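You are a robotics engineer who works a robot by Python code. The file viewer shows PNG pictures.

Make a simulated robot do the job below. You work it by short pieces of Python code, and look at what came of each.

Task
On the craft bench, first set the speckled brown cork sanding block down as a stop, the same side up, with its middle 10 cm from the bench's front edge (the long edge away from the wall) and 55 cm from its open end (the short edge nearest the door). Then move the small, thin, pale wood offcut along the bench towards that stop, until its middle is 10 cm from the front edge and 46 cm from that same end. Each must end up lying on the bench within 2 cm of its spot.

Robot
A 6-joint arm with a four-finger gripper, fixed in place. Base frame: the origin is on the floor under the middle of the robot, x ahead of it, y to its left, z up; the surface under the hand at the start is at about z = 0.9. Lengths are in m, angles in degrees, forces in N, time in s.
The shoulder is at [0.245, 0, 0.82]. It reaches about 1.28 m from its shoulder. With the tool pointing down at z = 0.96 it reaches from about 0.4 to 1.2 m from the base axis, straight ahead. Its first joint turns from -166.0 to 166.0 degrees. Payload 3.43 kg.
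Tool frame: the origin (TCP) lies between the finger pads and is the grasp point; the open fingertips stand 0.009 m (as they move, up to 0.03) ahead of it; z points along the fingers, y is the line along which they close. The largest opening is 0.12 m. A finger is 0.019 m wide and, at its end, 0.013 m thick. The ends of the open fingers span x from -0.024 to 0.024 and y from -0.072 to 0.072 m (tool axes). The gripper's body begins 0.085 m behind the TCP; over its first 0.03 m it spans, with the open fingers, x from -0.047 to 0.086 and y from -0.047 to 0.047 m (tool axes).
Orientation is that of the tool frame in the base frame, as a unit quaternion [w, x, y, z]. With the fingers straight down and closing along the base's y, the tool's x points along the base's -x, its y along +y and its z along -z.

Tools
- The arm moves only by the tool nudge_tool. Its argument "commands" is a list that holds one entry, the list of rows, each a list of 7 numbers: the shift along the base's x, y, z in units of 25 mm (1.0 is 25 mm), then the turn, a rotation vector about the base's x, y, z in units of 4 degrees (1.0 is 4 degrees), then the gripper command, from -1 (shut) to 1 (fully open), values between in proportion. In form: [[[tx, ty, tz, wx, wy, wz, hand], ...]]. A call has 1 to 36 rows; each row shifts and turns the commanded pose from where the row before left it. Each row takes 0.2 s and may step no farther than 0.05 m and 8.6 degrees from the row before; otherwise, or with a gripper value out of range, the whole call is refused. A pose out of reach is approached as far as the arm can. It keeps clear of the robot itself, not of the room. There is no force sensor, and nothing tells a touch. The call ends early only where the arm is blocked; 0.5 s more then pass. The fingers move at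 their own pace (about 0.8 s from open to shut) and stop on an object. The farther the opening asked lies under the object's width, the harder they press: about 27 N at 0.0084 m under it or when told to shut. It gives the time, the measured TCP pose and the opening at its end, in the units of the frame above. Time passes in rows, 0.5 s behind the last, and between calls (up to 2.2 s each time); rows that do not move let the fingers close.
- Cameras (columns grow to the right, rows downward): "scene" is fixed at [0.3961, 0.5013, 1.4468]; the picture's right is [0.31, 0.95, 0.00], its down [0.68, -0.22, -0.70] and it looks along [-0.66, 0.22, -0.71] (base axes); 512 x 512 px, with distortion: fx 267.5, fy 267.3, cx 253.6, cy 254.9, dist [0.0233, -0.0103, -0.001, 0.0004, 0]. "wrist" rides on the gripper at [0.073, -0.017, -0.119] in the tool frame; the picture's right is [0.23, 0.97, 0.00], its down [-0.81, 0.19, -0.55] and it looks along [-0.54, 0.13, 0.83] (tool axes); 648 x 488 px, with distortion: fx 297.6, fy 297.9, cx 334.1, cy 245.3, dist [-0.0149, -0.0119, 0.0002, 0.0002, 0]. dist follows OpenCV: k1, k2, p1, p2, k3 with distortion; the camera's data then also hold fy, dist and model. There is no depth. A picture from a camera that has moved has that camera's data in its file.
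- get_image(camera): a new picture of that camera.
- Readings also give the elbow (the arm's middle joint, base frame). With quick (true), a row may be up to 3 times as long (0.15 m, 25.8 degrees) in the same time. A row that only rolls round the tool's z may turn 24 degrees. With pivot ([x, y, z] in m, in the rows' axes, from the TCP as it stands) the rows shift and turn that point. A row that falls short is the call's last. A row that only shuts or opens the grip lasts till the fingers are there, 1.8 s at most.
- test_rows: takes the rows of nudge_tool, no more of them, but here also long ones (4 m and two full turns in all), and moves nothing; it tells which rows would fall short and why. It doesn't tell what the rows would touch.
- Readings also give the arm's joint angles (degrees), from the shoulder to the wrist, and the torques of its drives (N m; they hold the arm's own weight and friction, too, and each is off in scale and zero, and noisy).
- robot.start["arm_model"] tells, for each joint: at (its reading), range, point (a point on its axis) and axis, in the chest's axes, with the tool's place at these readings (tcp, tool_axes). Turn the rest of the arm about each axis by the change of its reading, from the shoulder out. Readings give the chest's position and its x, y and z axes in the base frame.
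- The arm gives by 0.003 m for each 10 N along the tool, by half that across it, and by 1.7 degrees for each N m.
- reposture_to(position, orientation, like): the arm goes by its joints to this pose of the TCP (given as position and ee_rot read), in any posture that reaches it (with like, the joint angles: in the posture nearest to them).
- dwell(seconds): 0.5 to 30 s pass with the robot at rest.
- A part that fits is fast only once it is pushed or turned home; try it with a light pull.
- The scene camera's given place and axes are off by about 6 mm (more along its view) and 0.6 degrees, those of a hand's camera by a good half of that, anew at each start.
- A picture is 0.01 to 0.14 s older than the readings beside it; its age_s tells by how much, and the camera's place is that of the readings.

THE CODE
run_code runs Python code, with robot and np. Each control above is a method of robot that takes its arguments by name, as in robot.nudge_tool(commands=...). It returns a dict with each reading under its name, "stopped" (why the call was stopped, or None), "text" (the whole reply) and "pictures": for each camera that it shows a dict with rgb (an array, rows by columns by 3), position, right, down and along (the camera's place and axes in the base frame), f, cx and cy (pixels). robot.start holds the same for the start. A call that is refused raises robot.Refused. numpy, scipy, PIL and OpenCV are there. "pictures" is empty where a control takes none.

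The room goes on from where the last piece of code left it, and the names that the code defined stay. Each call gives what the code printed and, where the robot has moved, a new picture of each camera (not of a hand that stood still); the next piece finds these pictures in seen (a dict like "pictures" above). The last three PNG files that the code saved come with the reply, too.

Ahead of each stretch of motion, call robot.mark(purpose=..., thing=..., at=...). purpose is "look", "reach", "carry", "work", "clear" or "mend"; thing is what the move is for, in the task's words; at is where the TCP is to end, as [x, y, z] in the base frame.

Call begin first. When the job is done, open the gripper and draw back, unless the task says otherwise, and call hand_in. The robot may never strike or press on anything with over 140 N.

Request:
begin()

```text
The code runs in /workdir/runs/start0.
clock: 0.0
position: [0.116, 0.4728, 1.1674]
ee_rot: [0.0, 0.0, 1.0, 0.003]
gripper_width: 0.1194
joint angles: [-107.3, -4.2, 0.0, 77.5, -0.7, 90.0, 107.3]
joint torques: [2.38, -13.76, -1.5, -16.62, -0.27, 0.0, -0.18]
elbow: [0.2549, -0.0321, 1.3158]
chest position: [0.2564, 0.0012, 0.8165]
chest axes: [[0.9999, 0.0004, -0.0132], [-0.0004, 1.0, 0.0], [0.0132, 0.0001, 0.9999]]
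at 0 s; pictures: scene, wrist
```

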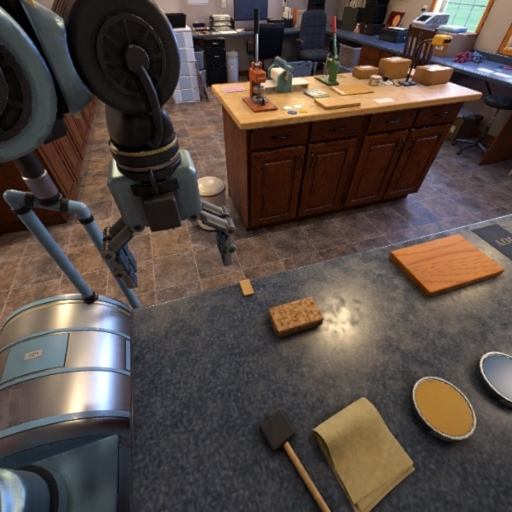

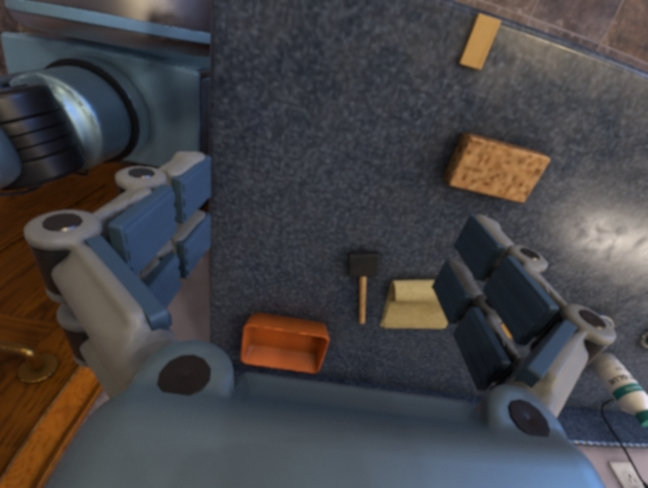

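```python
from PIL import Image
import cv2
s=robot.start
print(s.keys())
for k,v in s.items():
    if k not in('pictures','text'): print(k,v)
for c,p in s['pictures'].items():
    print(c,{k:v for k,v in p.items() if k!='rgb'})
    Image.fromarray(p['rgb']).resize((p['rgb'].shape[1]*2,p['rgb'].shape[0]*2),Image.LANCZOS).save(c+'0.png')
print(s['text'])
```

```text
dict_keys(['stopped', 'text', 'clock', 'position', 'ee_rot', 'gripper_width', 'joint angles', 'joint torques', 'elbow', 'chest position', 'chest axes', 'pictures', 'arm_model'])
stopped None
clock 0.0
position [0.116, 0.4728, 1.1674]
ee_rot [0.0, 0.0, 1.0, 0.003]
gripper_width 0.1194
joint angles [-107.3, -4.2, 0.0, 77.5, -0.7, 90.0, 107.3]
joint torques [2.38, -13.76, -1.5, -16.62, -0.27, 0.0, -0.18]
elbow [0.2549, -0.0321, 1.3158]
chest position [0.2564, 0.0012, 0.8165]
chest axes [[0.9999, 0.0004, -0.0132], [-0.0004, 1.0, 0.0], [0.0132, 0.0001, 0.9999]]
arm_model {'at': [-107.32, -4.23, 0.0, 77.52, -0.72, 90.04, 107.33], 'range': [[-164.0, 164.0], [-52.0, 84.0], [0.0, 0.0], [28.0, 167.0], [-164.0, 164.0], [-115.0, 115.0], [-172.0, 172.0]], 'point': [[-0.0087, 0.0, -0.1566], [-0.0108, 0.0, 0.0034], [-0.0095, -0.0106, 0.1525], [-0.0064, -0.0351, 0.5003], [-0.1361, 0.3767, 0.5941], [-0.1659, 0.4721, 0.5938], [-0.1642, 0.4723, 0.5288]], 'axis': [[0.0132, 0.0, -0.9999], [0.0, 0.0, 0.0], [0.0, 0.0, 0.0], [0.0, 0.0, 0.0], [-0.2977, 0.9547, -0.0039], [-0.9543, -0.2977, -0.0252], [0.0255, 0.0032, -0.9997]], 'slides': [False, False, False, False, False, False, False], 'tcp': [-0.1597, 0.4729, 0.3508], 'tool_axes': [[-0.9997, 0.0001, -0.0255], [0.0, 1.0, 0.0032], [0.0255, 0.0032, -0.9997]]}
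scene {'position': array([0.3961, 0.5013, 1.4468]), 'right': array([0.3121, 0.9501, 0.    ]), 'down': array([ 0.6793, -0.2231, -0.6991]), 'along': array([-0.6642,  0.2182, -0.715 ]), 'f': 267.5, 'cx': 253.6, 'cy': 254.9, 'fy': 267.3, 'dist': array([ 0.0233, -0.0103, -0.001 ,  0.0004,  0.    ]), 'model': 'radial', 'age_s': 0.117}
wrist {'position': array([0.0423, 0.4546, 1.2874]), 'right': array([-0.2309,  0.973 ,  0.0019]), 'down': array([0.8102, 0.1912, 0.5542]), 'along': array([ 0.5389,  0.1295, -0.8324]), 'f': 297.6, 'cx': 334.1, 'cy': 245.3, 'fy': 297.9, 'dist': array([-0.0149, -0.0119,  0.0002,  0.0002,  0.    ]), 'model': 'radial', 'age_s': 0.122}
clock: 0.0
position: [0.116, 0.4728, 1.1674]
ee_rot: [0.0, 0.0, 1.0, 0.003]
gripper_width: 0.1194
joint angles: [-107.3, -4.2, 0.0, 77.5, -0.7, 90.0, 107.3]
joint torques: [2.38, -13.76, -1.5, -16.62, -0.27, 0.0, -0.18]
elbow: [0.2549, -0.0321, 1.3158]
chest position: [0.2564, 0.0012, 0.8165]
chest axes: [[0.9999, 0.0004, -0.0132], [-0.0004, 1.0, 0.0], [0.0132, 0.0001, 0.9999]]
at 0 s; pictures: scene0.png, wrist0.png
```

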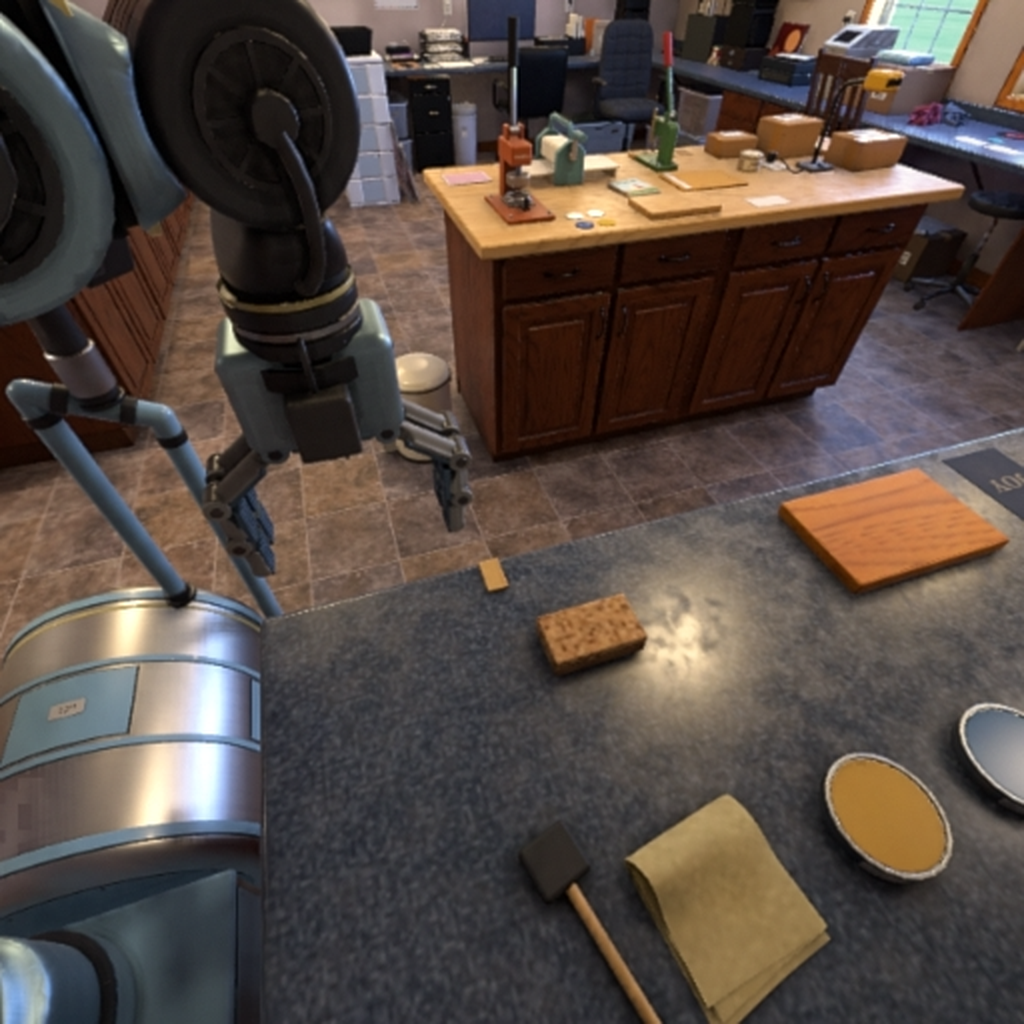

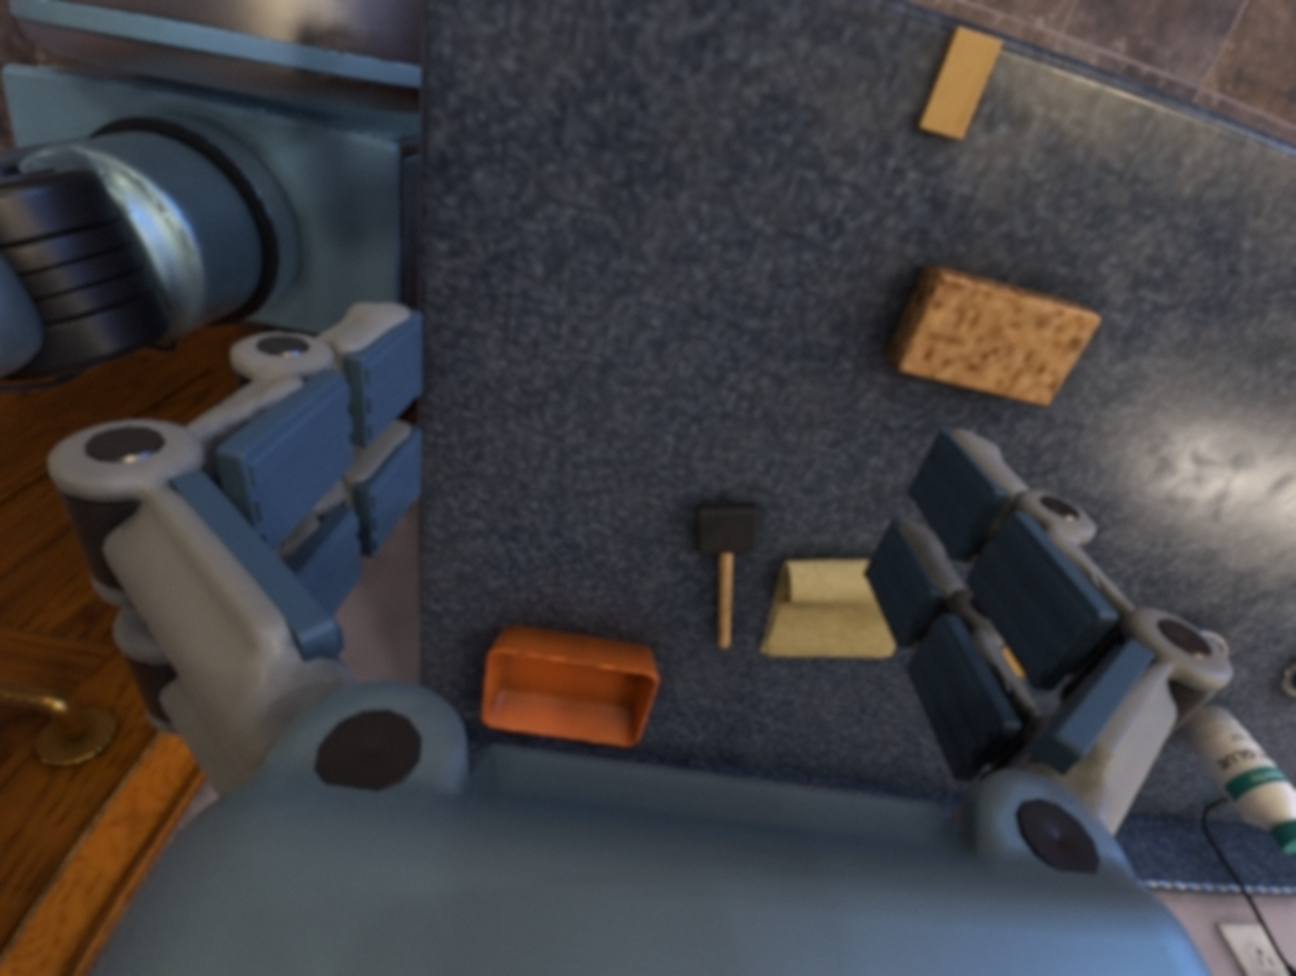

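```python
def K_(p): return np.array([[p['f'],0,p['cx']],[0,p['fy'],p['cy']],[0,0,1.]])
def R_(p): return np.array([p['right'],p['down'],p['along']]).T
def ray(p,uv):
    n=cv2.undistortPoints(np.array(uv,float).reshape(-1,1,2),K_(p),np.array(p['dist'])).reshape(-1,2)
    d=np.c_[n,np.ones(len(n))]@R_(p).T
    return d/np.linalg.norm(d,axis=1)[:,None]
def onz(p,uv,z):
    d=ray(p,uv);o=np.array(p['position'])
    return o+d*((z-o[2])/d[:,2])[:,None]
def proj(p,X):
    X=(np.array(X,float).reshape(-1,3)-p['position'])@R_(p)
    return cv2.projectPoints(X,np.zeros(3),np.zeros(3),K_(p),np.array(p['dist']))[0].reshape(-1,2)
def tri(ps,uvs):
    A=np.zeros((3,3));b=np.zeros(3);L=[]
    for p,uv in zip(ps,uvs):
        d=ray(p,[uv])[0];M=np.eye(3)-np.outer(d,d);A+=M;b+=M@p['position'];L.append((M,p['position']))
    X=np.linalg.solve(A,b)
    return X,[np.linalg.norm(M@(X-o)) for M,o in L]
from PIL import ImageDraw
def crop(p,box,name,k=8,pts=None,gain=1.0):
    x0,y0,x1,y1=box
    a=np.clip(p['rgb'].astype(float)*gain,0,255).astype(np.uint8)
    im=Image.fromarray(a).crop(box).resize(((x1-x0)*k,(y1-y0)*k),Image.BICUBIC)
    d=ImageDraw.Draw(im)
    st=10 if k>=6 else 20
    for x in range((x0//st+1)*st,x1,st):
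        X=(x-x0+.5)*k;d.line([X,0,X,8],fill='yellow');d.text((X+2,8),str(x),fill='yellow')
    for y in range((y0//st+1)*st,y1,st):
        Y=(y-y0+.5)*k;d.line([0,Y,8,Y],fill='yellow');d.text((10,Y-4),str(y),fill='yellow')
    if pts is not None:
        for u,v in pts:
            X=(u-x0+.5)*k;Y=(v-y0+.5)*k;d.ellipse([X-2,Y-2,X+2,Y+2],outline='red')
    im.save(name)
S0=s['pictures']['scene'];W0=s['pictures']['wrist']
crop(S0,(225,265,335,345),'a.png',10)
crop(W0,(430,0,560,210),'b.png',6)
np.set_printoptions(precision=4,suppress=True)
```

```text
at 0 s; pictures: a.png, b.png
```

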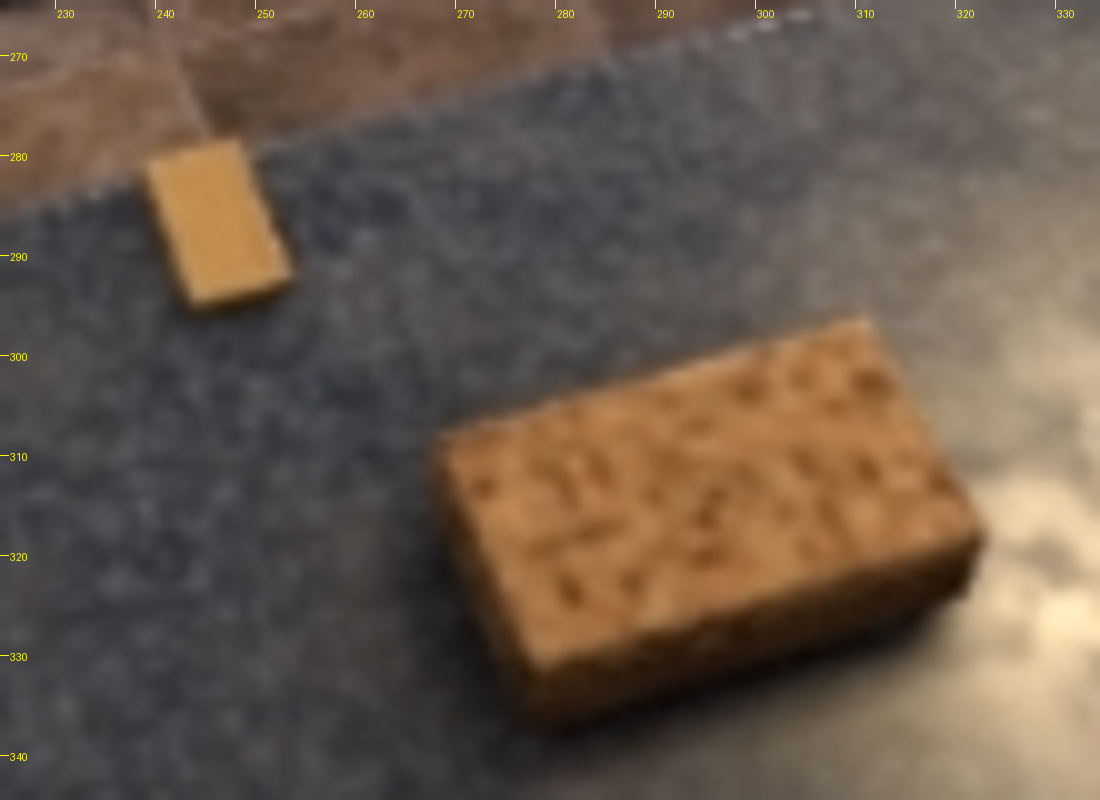

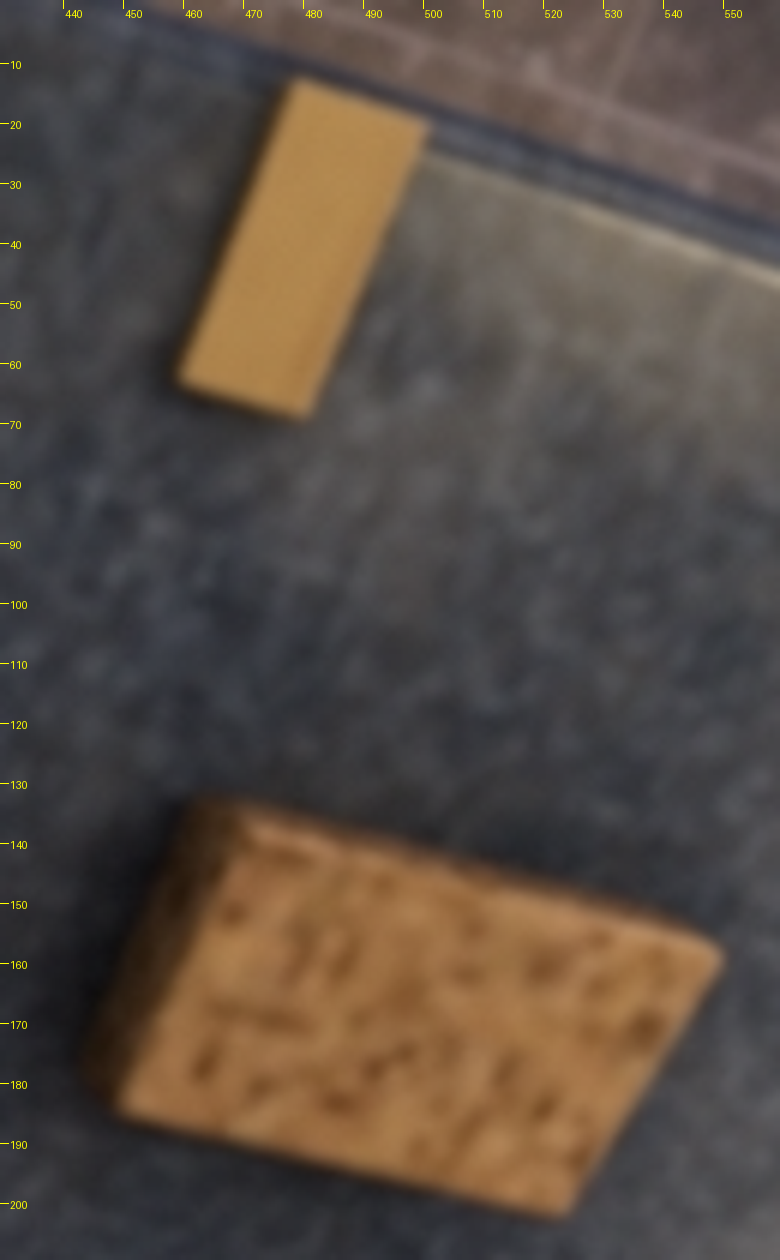

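```python
pairs={'off_FL':((238.9,280.4),(478.3,12.0)),'off_FR':((248.2,278.2),(501.3,20.0)),'off_BR':((253.8,292.0),(481,69.2)),'off_BL':((243.7,294.9),(459,62.7)),
'ck_FL':((268,308.3),(470.5,135.5)),'ck_FR':((311,296),(550.5,157.5)),'ck_BR':((323,318),(523.5,202.5)),'ck_BL':((278,331.5),(448.5,184.5))}
for k,(a,b) in pairs.items():
    print(k,*tri([S0,W0],[a,b]), onz(S0,[a],.9),onz(W0,[b],.9))
crop(S0,(110,270,230,400),'a.png',8,gain=1.5)
crop(W0,(180,0,260,350),'b.png',4,gain=1.8)
crop(S0,(380,200,512,300),'c.png',8)
```

```text
off_FL [-0.0262  0.5962  0.9078] [np.float64(0.005050616538236952), np.float64(0.005050616538237095)] [[-0.0352  0.6025  0.9   ]] [[-0.026   0.5938  0.9   ]]
off_FR [-0.0261  0.622   0.9076] [np.float64(0.004206023185097097), np.float64(0.00420602318509706)] [[-0.0347  0.6278  0.9   ]] [[-0.026   0.6209  0.9   ]]
off_BR [0.0209 0.6219 0.9089] [np.float64(0.0039716931816640546), np.float64(0.003971693181664058)] [[0.0125 0.6279 0.9   ]] [[0.0216 0.6216 0.9   ]]
off_BL [0.0212 0.5955 0.9087] [np.float64(0.0041577839255068595), np.float64(0.004157783925506859)] [[0.0131 0.6011 0.9   ]] [[0.0218 0.5944 0.9   ]]
ck_FL [0.0872 0.6343 0.9279] [np.float64(0.003549001559884843), np.float64(0.003549001559884551)] [[0.0687 0.6451 0.9   ]] [[0.0915 0.6441 0.9   ]]
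ck_FR [0.0871 0.7428 0.9281] [np.float64(0.002876844216631949), np.float64(0.002876844216631974)] [[0.0683 0.7589 0.9   ]] [[0.0914 0.7616 0.9   ]]
ck_BR [0.1489 0.7408 0.9309] [np.float64(0.0017844370624783452), np.float64(0.001784437062478339)] [[0.1329 0.7571 0.9   ]] [[0.1584 0.7632 0.9   ]]
ck_BL [0.1488 0.6337 0.9311] [np.float64(0.0033568211368236577), np.float64(0.0033568211368236495)] [[0.1324 0.6452 0.9   ]] [[0.1587 0.6454 0.9   ]]
at 0 s; pictures: a.png, b.png, c.png
```

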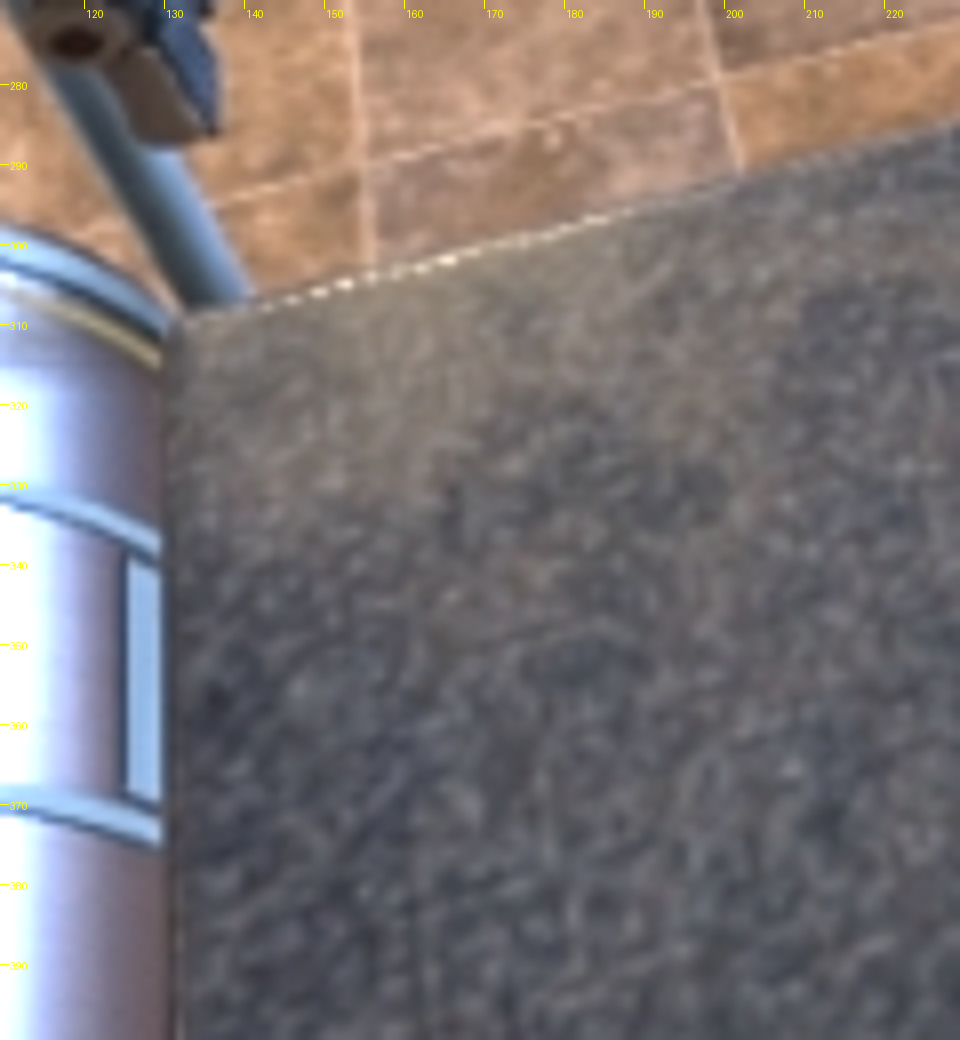

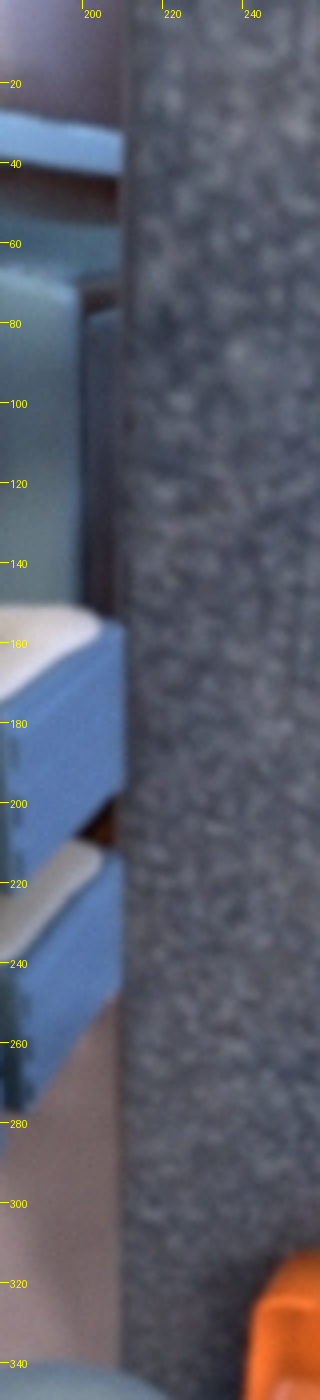

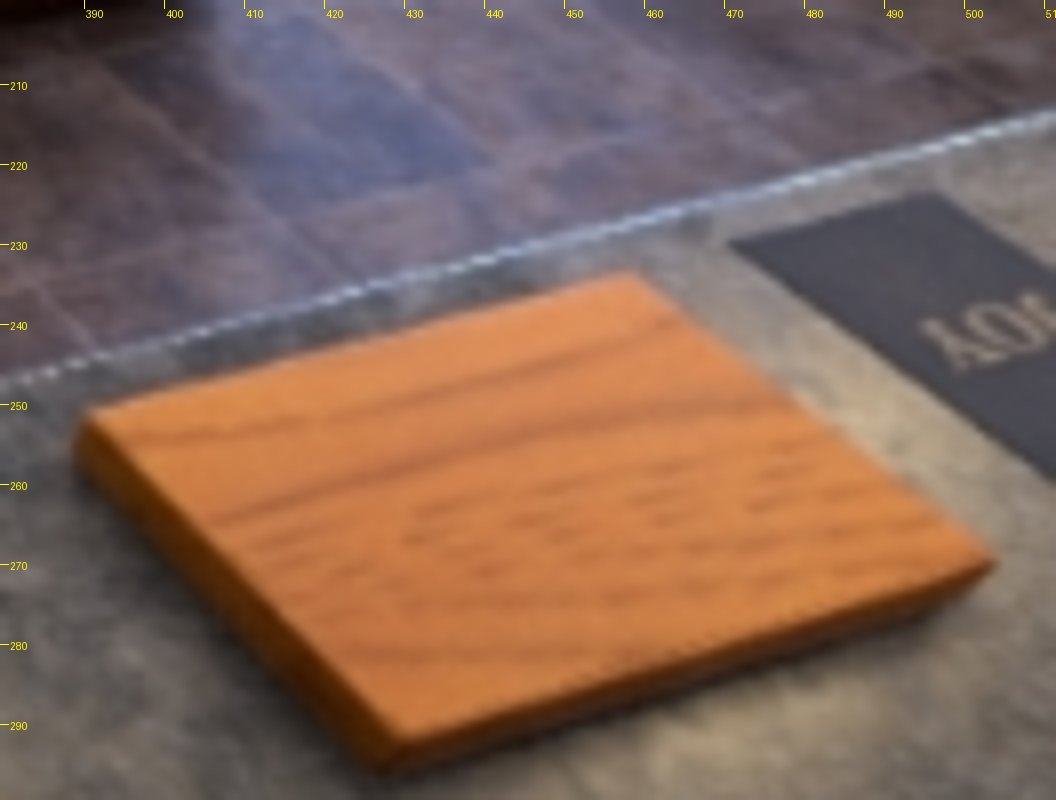

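```python
for z in (0.9,0.903):
    print('z',z)
    print('scene front',onz(S0,[(133,309),(153,305),(186,297),(225,286),(260,277),(302,266.5),(382,247),(440,231.5),(510,214)],z))
    print('scene end',onz(S0,[(130,312),(130,340),(130.3,370),(131,399),(131.5,450),(132,505)],z))
    print('wrist end',onz(W0,[(211,5),(211,60),(210.5,140),(210,260),(210,330)],z))
    print('wrist front',onz(W0,[(452,2),(500,17),(559,38),(640,70),(501,24),(559,46)],z))
crop(W0,(400,0,648,120),'b.png',5,gain=1.3)
crop(S0,(110,380,200,512),'a.png',7,gain=1.8)
```

```text
z 0.9
scene front [[-0.0301  0.3394  0.9   ]
 [-0.0268  0.3851  0.9   ]
 [-0.0255  0.4637  0.9   ]
 [-0.0286  0.5636  0.9   ]
 [-0.0288  0.6587  0.9   ]
 [-0.0282  0.7803  0.9   ]
 [-0.0251  1.0353  0.9   ]
 [-0.0277  1.2471  0.9   ]
 [-0.0261  1.5316  0.9   ]]
scene end [[-0.0237  0.3327  0.9   ]
 [ 0.0503  0.3324  0.9   ]
 [ 0.1178  0.3328  0.9   ]
 [ 0.174   0.3338  0.9   ]
 [ 0.2555  0.3342  0.9   ]
 [ 0.3258  0.3343  0.9   ]]
wrist end [[0.0327 0.3225 0.9   ]
 [0.0833 0.3239 0.9   ]
 [0.1729 0.3249 0.9   ]
 [0.3671 0.3257 0.9   ]
 [0.54   0.3263 0.9   ]]
wrist front [[-0.0269  0.5635  0.9   ]
 [-0.028   0.6183  0.9   ]
 [-0.0282  0.6913  0.9   ]
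 [-0.0285  0.806   0.9   ]
 [-0.0227  0.6224  0.9   ]
 [-0.0215  0.6958  0.9   ]]
z 0.903
scene front [[-0.0278  0.3403  0.903 ]
 [-0.0245  0.3857  0.903 ]
 [-0.0232  0.4639  0.903 ]
 [-0.0263  0.5632  0.903 ]
 [-0.0265  0.6579  0.903 ]
 [-0.0258  0.7787  0.903 ]
 [-0.0228  1.0323  0.903 ]
 [-0.0254  1.243   0.903 ]
 [-0.0238  1.526   0.903 ]]
scene end [[-0.0214  0.3336  0.903 ]
 [ 0.0522  0.3333  0.903 ]
 [ 0.1193  0.3337  0.903 ]
 [ 0.1752  0.3348  0.903 ]
 [ 0.2563  0.3352  0.903 ]
 [ 0.3262  0.3352  0.903 ]]
wrist end [[0.0328 0.3235 0.903 ]
 [0.083  0.3249 0.903 ]
 [0.1719 0.3259 0.903 ]
 [0.3646 0.3267 0.903 ]
 [0.5361 0.3273 0.903 ]]
wrist front [[-0.0264  0.5626  0.903 ]
 [-0.0274  0.617   0.903 ]
 [-0.0277  0.6895  0.903 ]
 [-0.0279  0.8033  0.903 ]
 [-0.0222  0.6211  0.903 ]
 [-0.0211  0.6939  0.903 ]]
at 0 s; pictures: b.png, a.png
```

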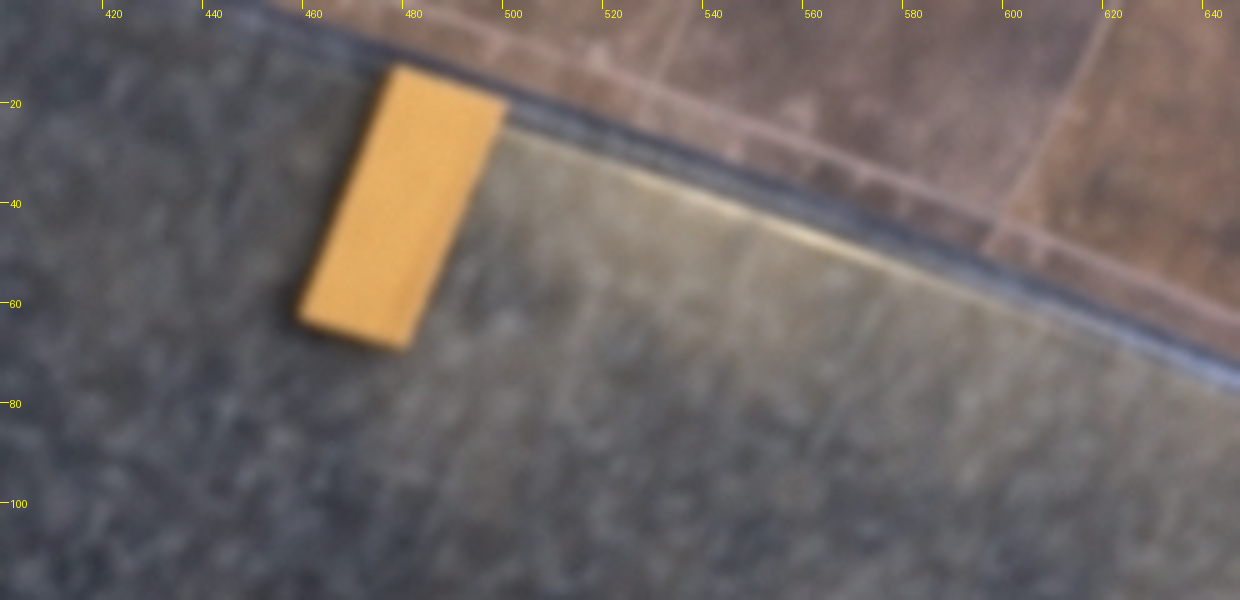

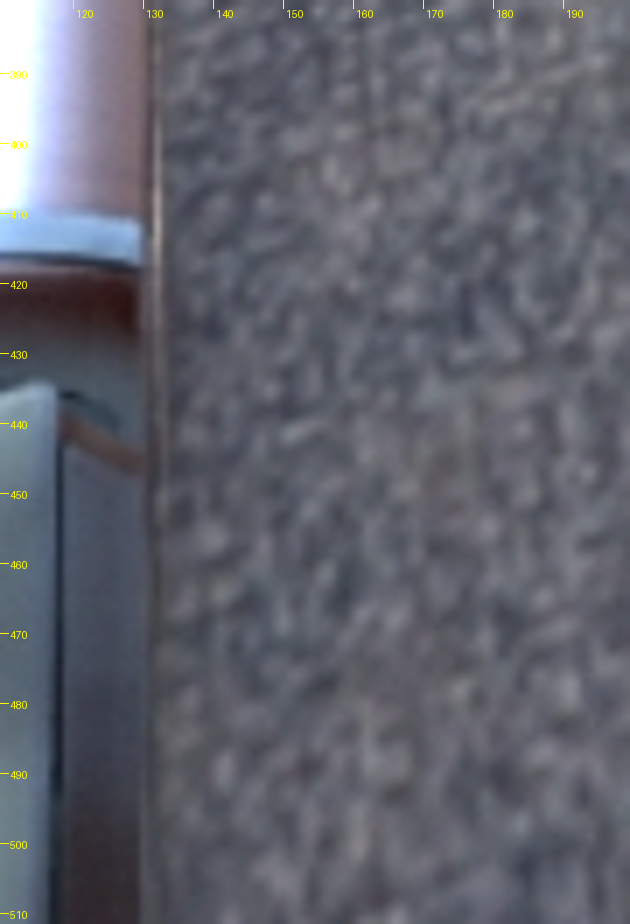

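```python
from scipy.spatial.transform import Rotation as Rot
def Rq(q): return Rot.from_quat([q[1],q[2],q[3],q[0]])
def t2b(r,P): return np.array(r['position'])+Rq(r['ee_rot']).apply(P)
def b2t(r,P): return Rq(r['ee_rot']).inv().apply(np.array(P)-np.array(r['position']))
tips=np.array([[x,y,0.009] for x in(-.024,-.005,.005,.024) for y in(-.06,.06,-.072,.072)])
crop(S0,(90,140,250,300),'a.png',7,pts=proj(S0,t2b(s,tips)),gain=1.6)
crop(W0,(400,190,630,440),'b.png',5,pts=proj(W0,t2b(s,tips)),gain=1.8)
crop(W0,(10,130,250,400),'c.png',4,pts=proj(W0,t2b(s,tips)),gain=1.5)
```

```text
at 0 s; pictures: a.png, b.png, c.png
```

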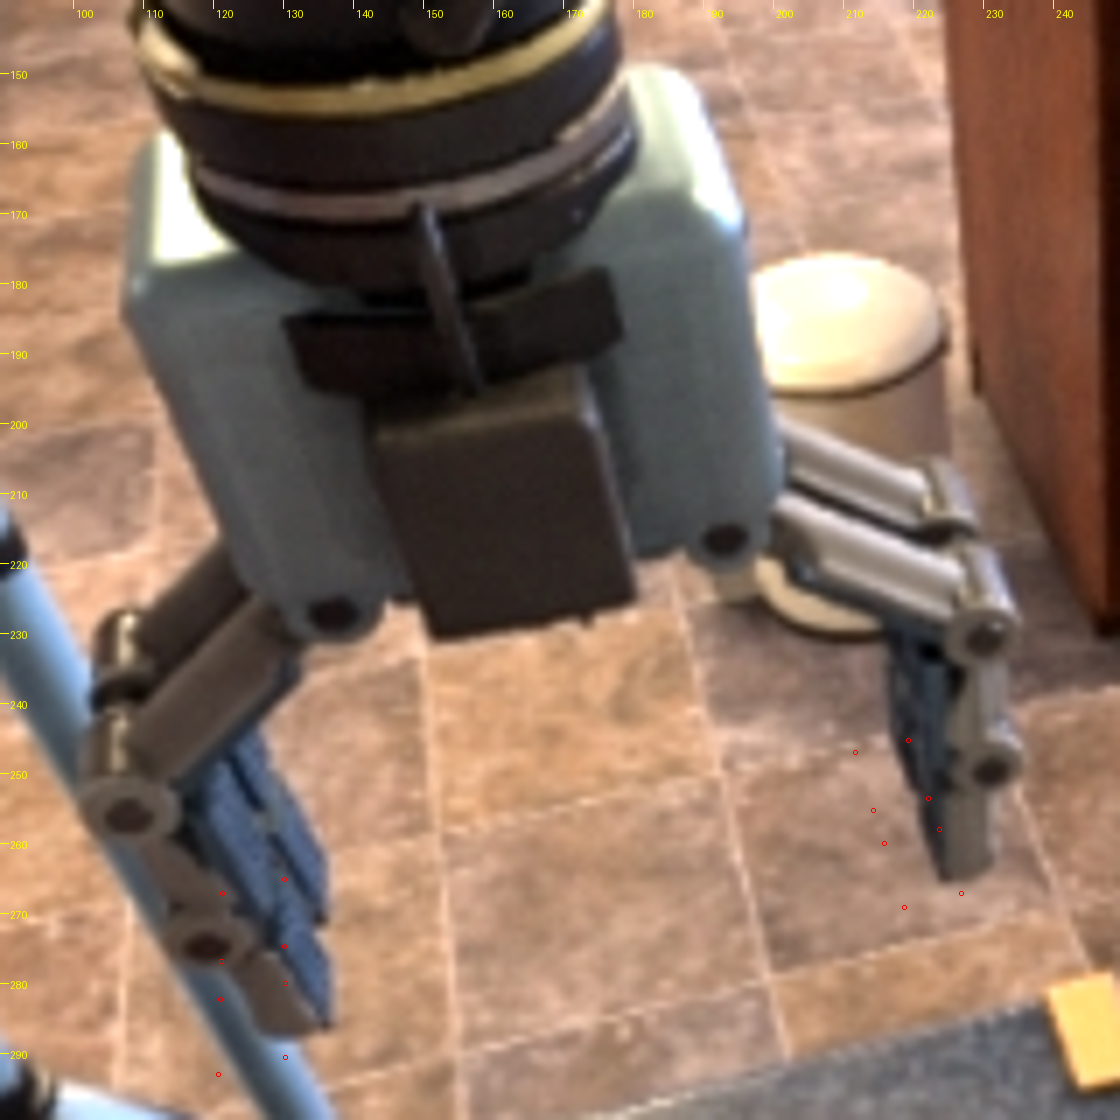

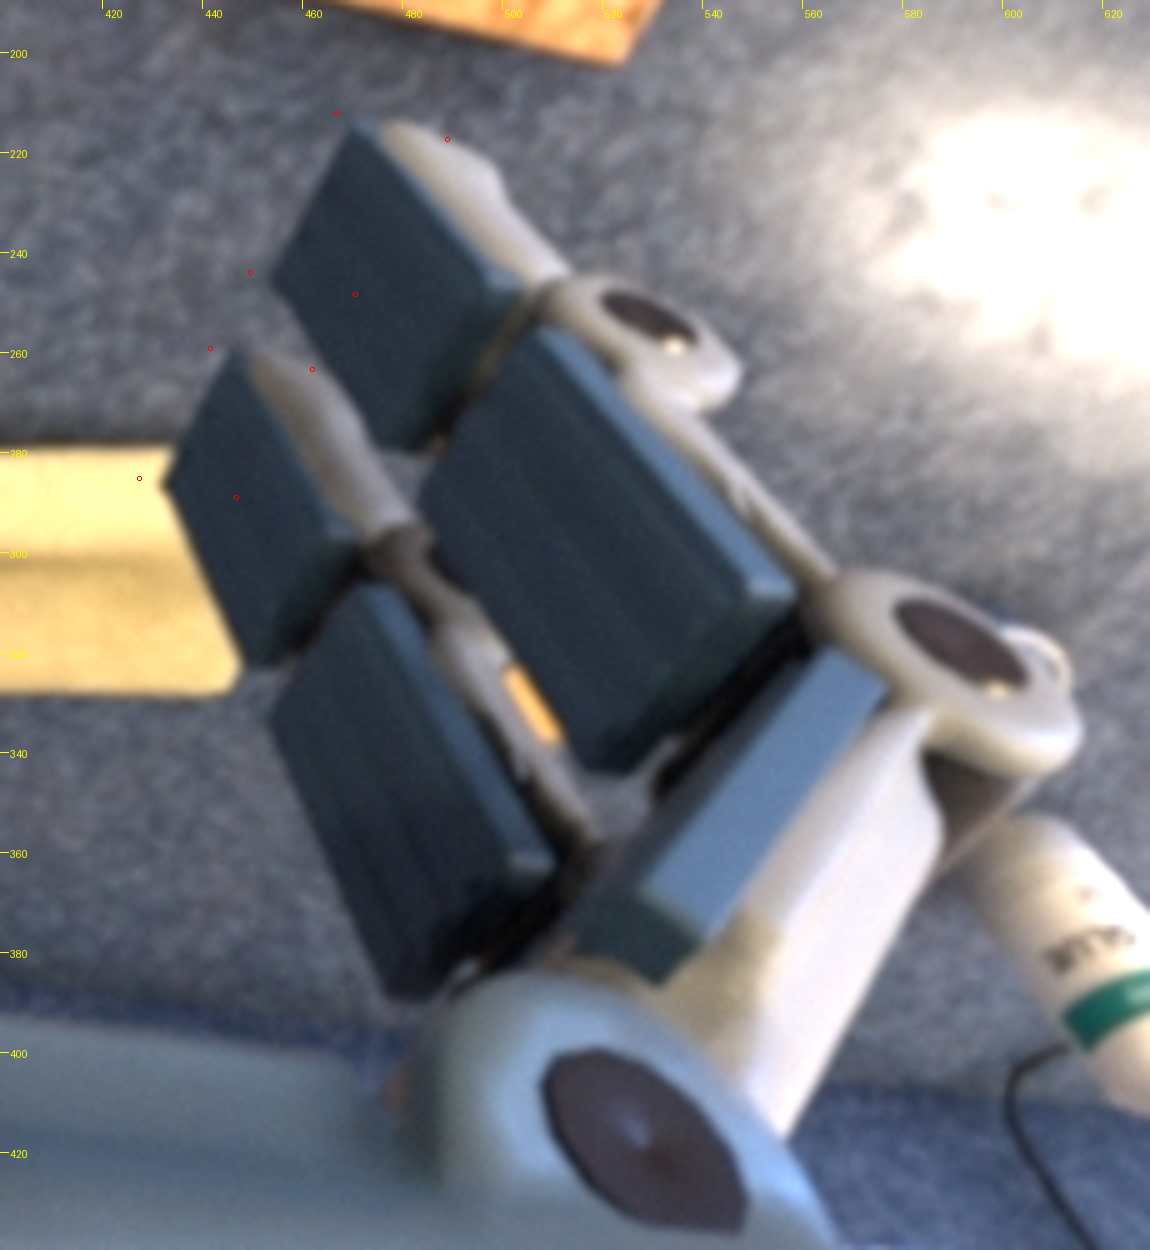

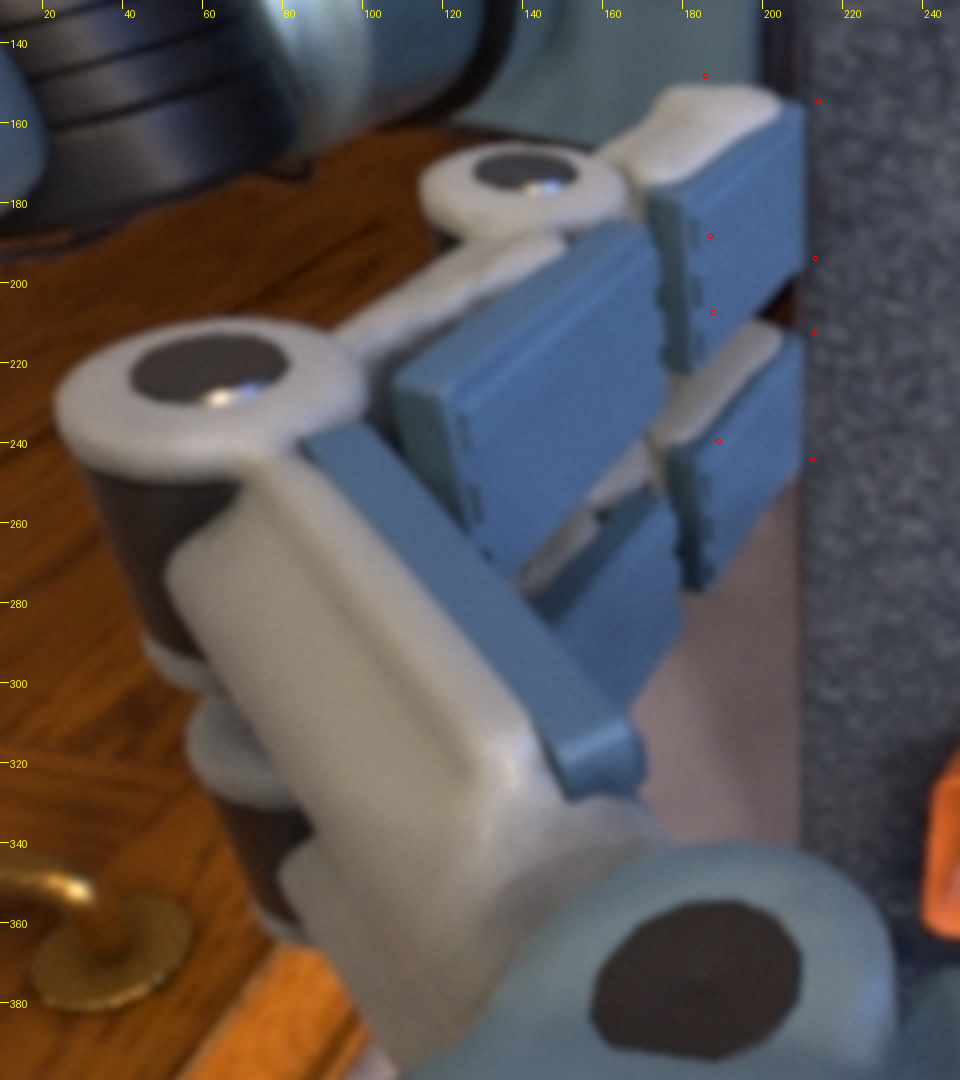

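```python
def tool_ray(r,p,uv):
    o=b2t(r,p['position']);d=Rq(r['ee_rot']).inv().apply(ray(p,uv));return o,d
def on_tool(r,p,uv,ax,val):
    o,d=tool_ray(r,p,uv);return o+d*((val-o[ax])/d[:,ax])[:,None]
print(b2t(s,W0['position']))
for xv in(0.024,0.026,0.028):
    print(xv,'mid',on_tool(s,W0,[(62,222),(592,318)],0,xv),'dist',on_tool(s,W0,[(141,172.5),(529.5,253)],0,xv))
for xv in(0.028,0.031,0.034):
    print(xv,'base',on_tool(s,W0,[(184,374),(528,417)],0,xv))
print('tipsR',on_tool(s,W0,[(471,213),(453.5,246),(447,259),(431.5,287)],1,0.0597))
print('tipsL',on_tool(s,W0,[(210.5,156),(210.5,197),(210.5,213),(210,247)],1,-0.0597))
for xv in(-0.026,):
    print('scene mid',on_tool(s,S0,[(108,256),(230,230.5)],0,xv),'dist',on_tool(s,S0,[(119,274.5),(231,249.5)],0,xv),'base',on_tool(s,S0,[(137,227),(193.5,216.5)],0,-.03),'tip',on_tool(s,S0,[(137,286),(224,265)],0,-.024))
```

```text
[ 0.0737 -0.0175 -0.1201]
0.024 mid [[ 0.024  -0.0752 -0.0572]
 [ 0.024   0.0783 -0.0553]] dist [[ 0.024  -0.0744 -0.022 ]
 [ 0.024   0.077  -0.0198]]
0.026 mid [[ 0.026  -0.0729 -0.0597]
 [ 0.026   0.0744 -0.058 ]] dist [[ 0.026  -0.0721 -0.026 ]
 [ 0.026   0.0732 -0.0239]]
0.028 mid [[ 0.028  -0.0706 -0.0622]
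 [ 0.028   0.0706 -0.0606]] dist [[ 0.028  -0.0699 -0.0299]
 [ 0.028   0.0694 -0.0279]]
0.028 base [[ 0.028  -0.0304 -0.0934]
 [ 0.028   0.0294 -0.093 ]]
0.031 base [[ 0.031  -0.0296 -0.0952]
 [ 0.031   0.0264 -0.0948]]
0.034 base [[ 0.034  -0.0287 -0.0969]
 [ 0.034   0.0233 -0.0965]]
tipsR [[ 0.0256  0.0597  0.0049]
 [ 0.0067  0.0597  0.0045]
 [-0.0012  0.0597  0.004 ]
 [-0.0209  0.0597  0.004 ]]
tipsL [[ 0.0252 -0.0597  0.0037]
 [ 0.0058 -0.0597  0.0043]
 [-0.0027 -0.0597  0.0045]
 [-0.0223 -0.0597  0.0042]]
scene mid [[-0.026  -0.0621 -0.06  ]
 [-0.026   0.081  -0.0594]] dist [[-0.026  -0.0617 -0.0272]
 [-0.026   0.0801 -0.026 ]] base [[-0.03   -0.0201 -0.0949]
 [-0.03    0.0402 -0.0943]] tip [[-0.024  -0.0498  0.0032]
 [-0.024   0.0683  0.0031]]
at 0 s; pictures: none, as the robot has not moved
```

```python
from scipy.interpolate import CubicSpline
cmd={'p':np.array(s['position'],float),'g':1.0}
def G(w): return float(np.clip(w/0.06-1,-1,1))
def ease(t): return t*t*(3-2*t)
def bez(P,t):
    P=[np.array(p,float) for p in P]
    while len(P)>1: P=[(1-t)*a+t*b for a,b in zip(P[:-1],P[1:])]
    return P[0]
def rows_bez(ctrl,n,rot=(0,0,0),g=None,gspan=(0,1),rspan=(0,1),p0=None,g0=None):
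    p0=cmd['p'] if p0 is None else np.array(p0,float);g0=cmd['g'] if g0 is None else g0
    g=g0 if g is None else g
    P=[p0]+list(ctrl);rows=[];pp=p0;rr=0
    for i in range(1,n+1):
        t=i/n;p=bez(P,ease(t))
        r=ease(np.clip((t-rspan[0])/(rspan[1]-rspan[0]),0,1))
        gg=g0+(g-g0)*np.clip((t-gspan[0])/(gspan[1]-gspan[0]),0,1)
        rows.append([*((p-pp)/.025),*(np.array(rot)*(r-rr)/4),gg]);pp=p;rr=r
    return [[float(v) for v in r] for r in rows]
log=[]
def run(rows):
    r=robot.nudge_tool(commands=[rows])
    cmd['p']=cmd['p']+np.array(rows)[:,:3].sum(0)*.025;cmd['g']=rows[-1][6]
    log.append(r)
    print('cmd',cmd['p'],'stopped',r['stopped']);print(r['text'])
    return r
def tipz(w): return 0.009+np.sqrt(0.0552**2-(0.0435-(0.1194-w)/2)**2)-0.034
pre=np.array([0.119,0.686,1.0])
rows=rows_bez([[0.118,0.66,1.15],pre],17,rot=(0,0,90),g=G(0.095),gspan=(.3,.8))
print(np.abs(np.array(rows)).max(0))
t=robot.test_rows(commands=[rows]);print(t['text'])
```

```text
[0.0111 0.9094 0.7234 0.     0.     1.983  1.    ]
every row is in reach
at 0 s; pictures: scene, wrist
```

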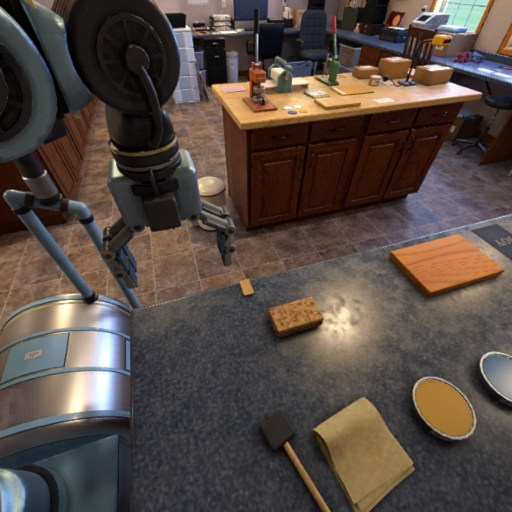

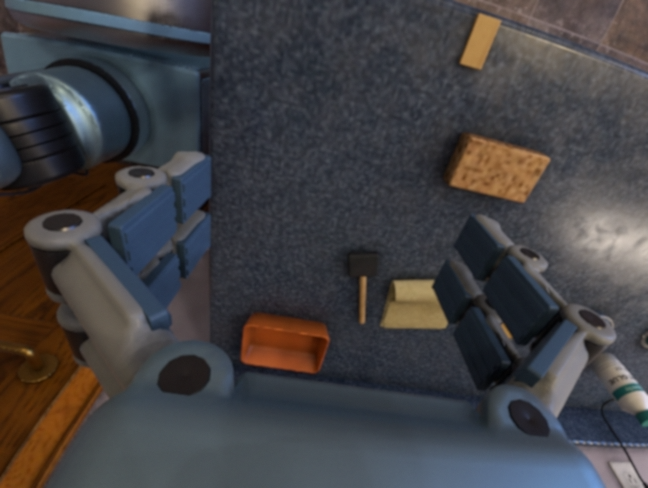

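```python
robot.mark(purpose="reach",thing="cork sanding block",at=[0.119,0.686,0.934])
r1=run(rows)
print(r1['pictures'].keys())
```

```text
cmd [0.119 0.686 1.   ] stopped None
clock: 4.4
position: [0.1173, 0.6847, 1.0003]
ee_rot: [0.0, -0.706, 0.709, 0.005]
gripper_width: 0.0951
joint angles: [-101.7, 18.6, 0.0, 96.1, -0.4, 89.8, 11.9]
joint torques: [1.89, -27.53, -1.1, -17.48, -0.35, -0.01, -0.12]
elbow: [0.2155, 0.1579, 1.2929]
joints allow a turn about the tool's z of: [160.0, -180.0]
chest position: [0.2559, 0.0011, 0.8165]
chest axes: [[0.9999, 0.0, -0.0131], [0.0, 1.0, -0.0001], [0.0131, 0.0001, 0.9999]]
dict_keys([])
at 4 s; pictures: scene, wrist
```

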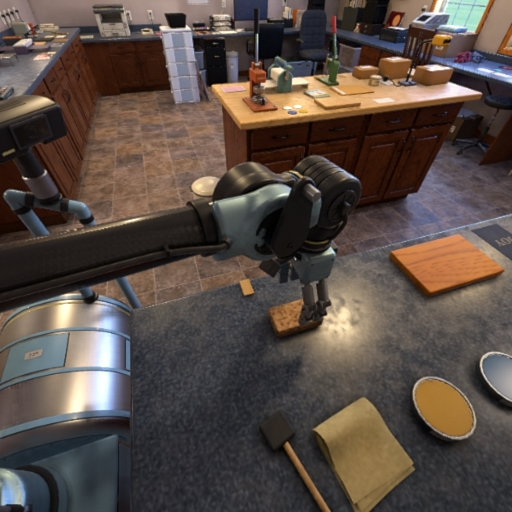

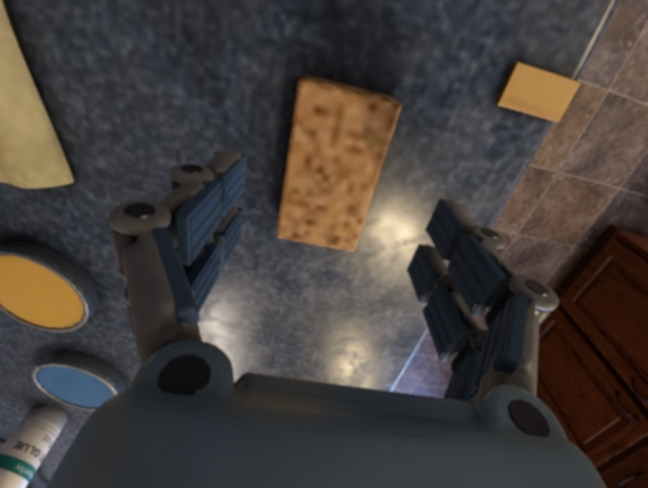

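```python
W1=seen['wrist'];S1=seen['scene']
print({k:v for k,v in W1.items() if k!='rgb'})
crop(W1,(265,60,415,260),'a.png',6,gain=1.3)
crop(W1,(485,0,630,180),'b.png',7,gain=1.3)
crop(W1,(380,180,560,400),'c.png',5,gain=1.8)
```

```text
{'position': array([0.1356, 0.6103, 1.1211]), 'right': array([-0.9739, -0.2267,  0.0059]), 'down': array([-0.1847,  0.8081,  0.5594]), 'along': array([-0.1316,  0.5436, -0.8289]), 'f': 297.6, 'cx': 334.1, 'cy': 245.3, 'fy': 297.9, 'dist': array([-0.0149, -0.0119,  0.0002,  0.0002,  0.    ]), 'model': 'radial', 'age_s': 0.11}
at 4 s; pictures: a.png, b.png, c.png
```

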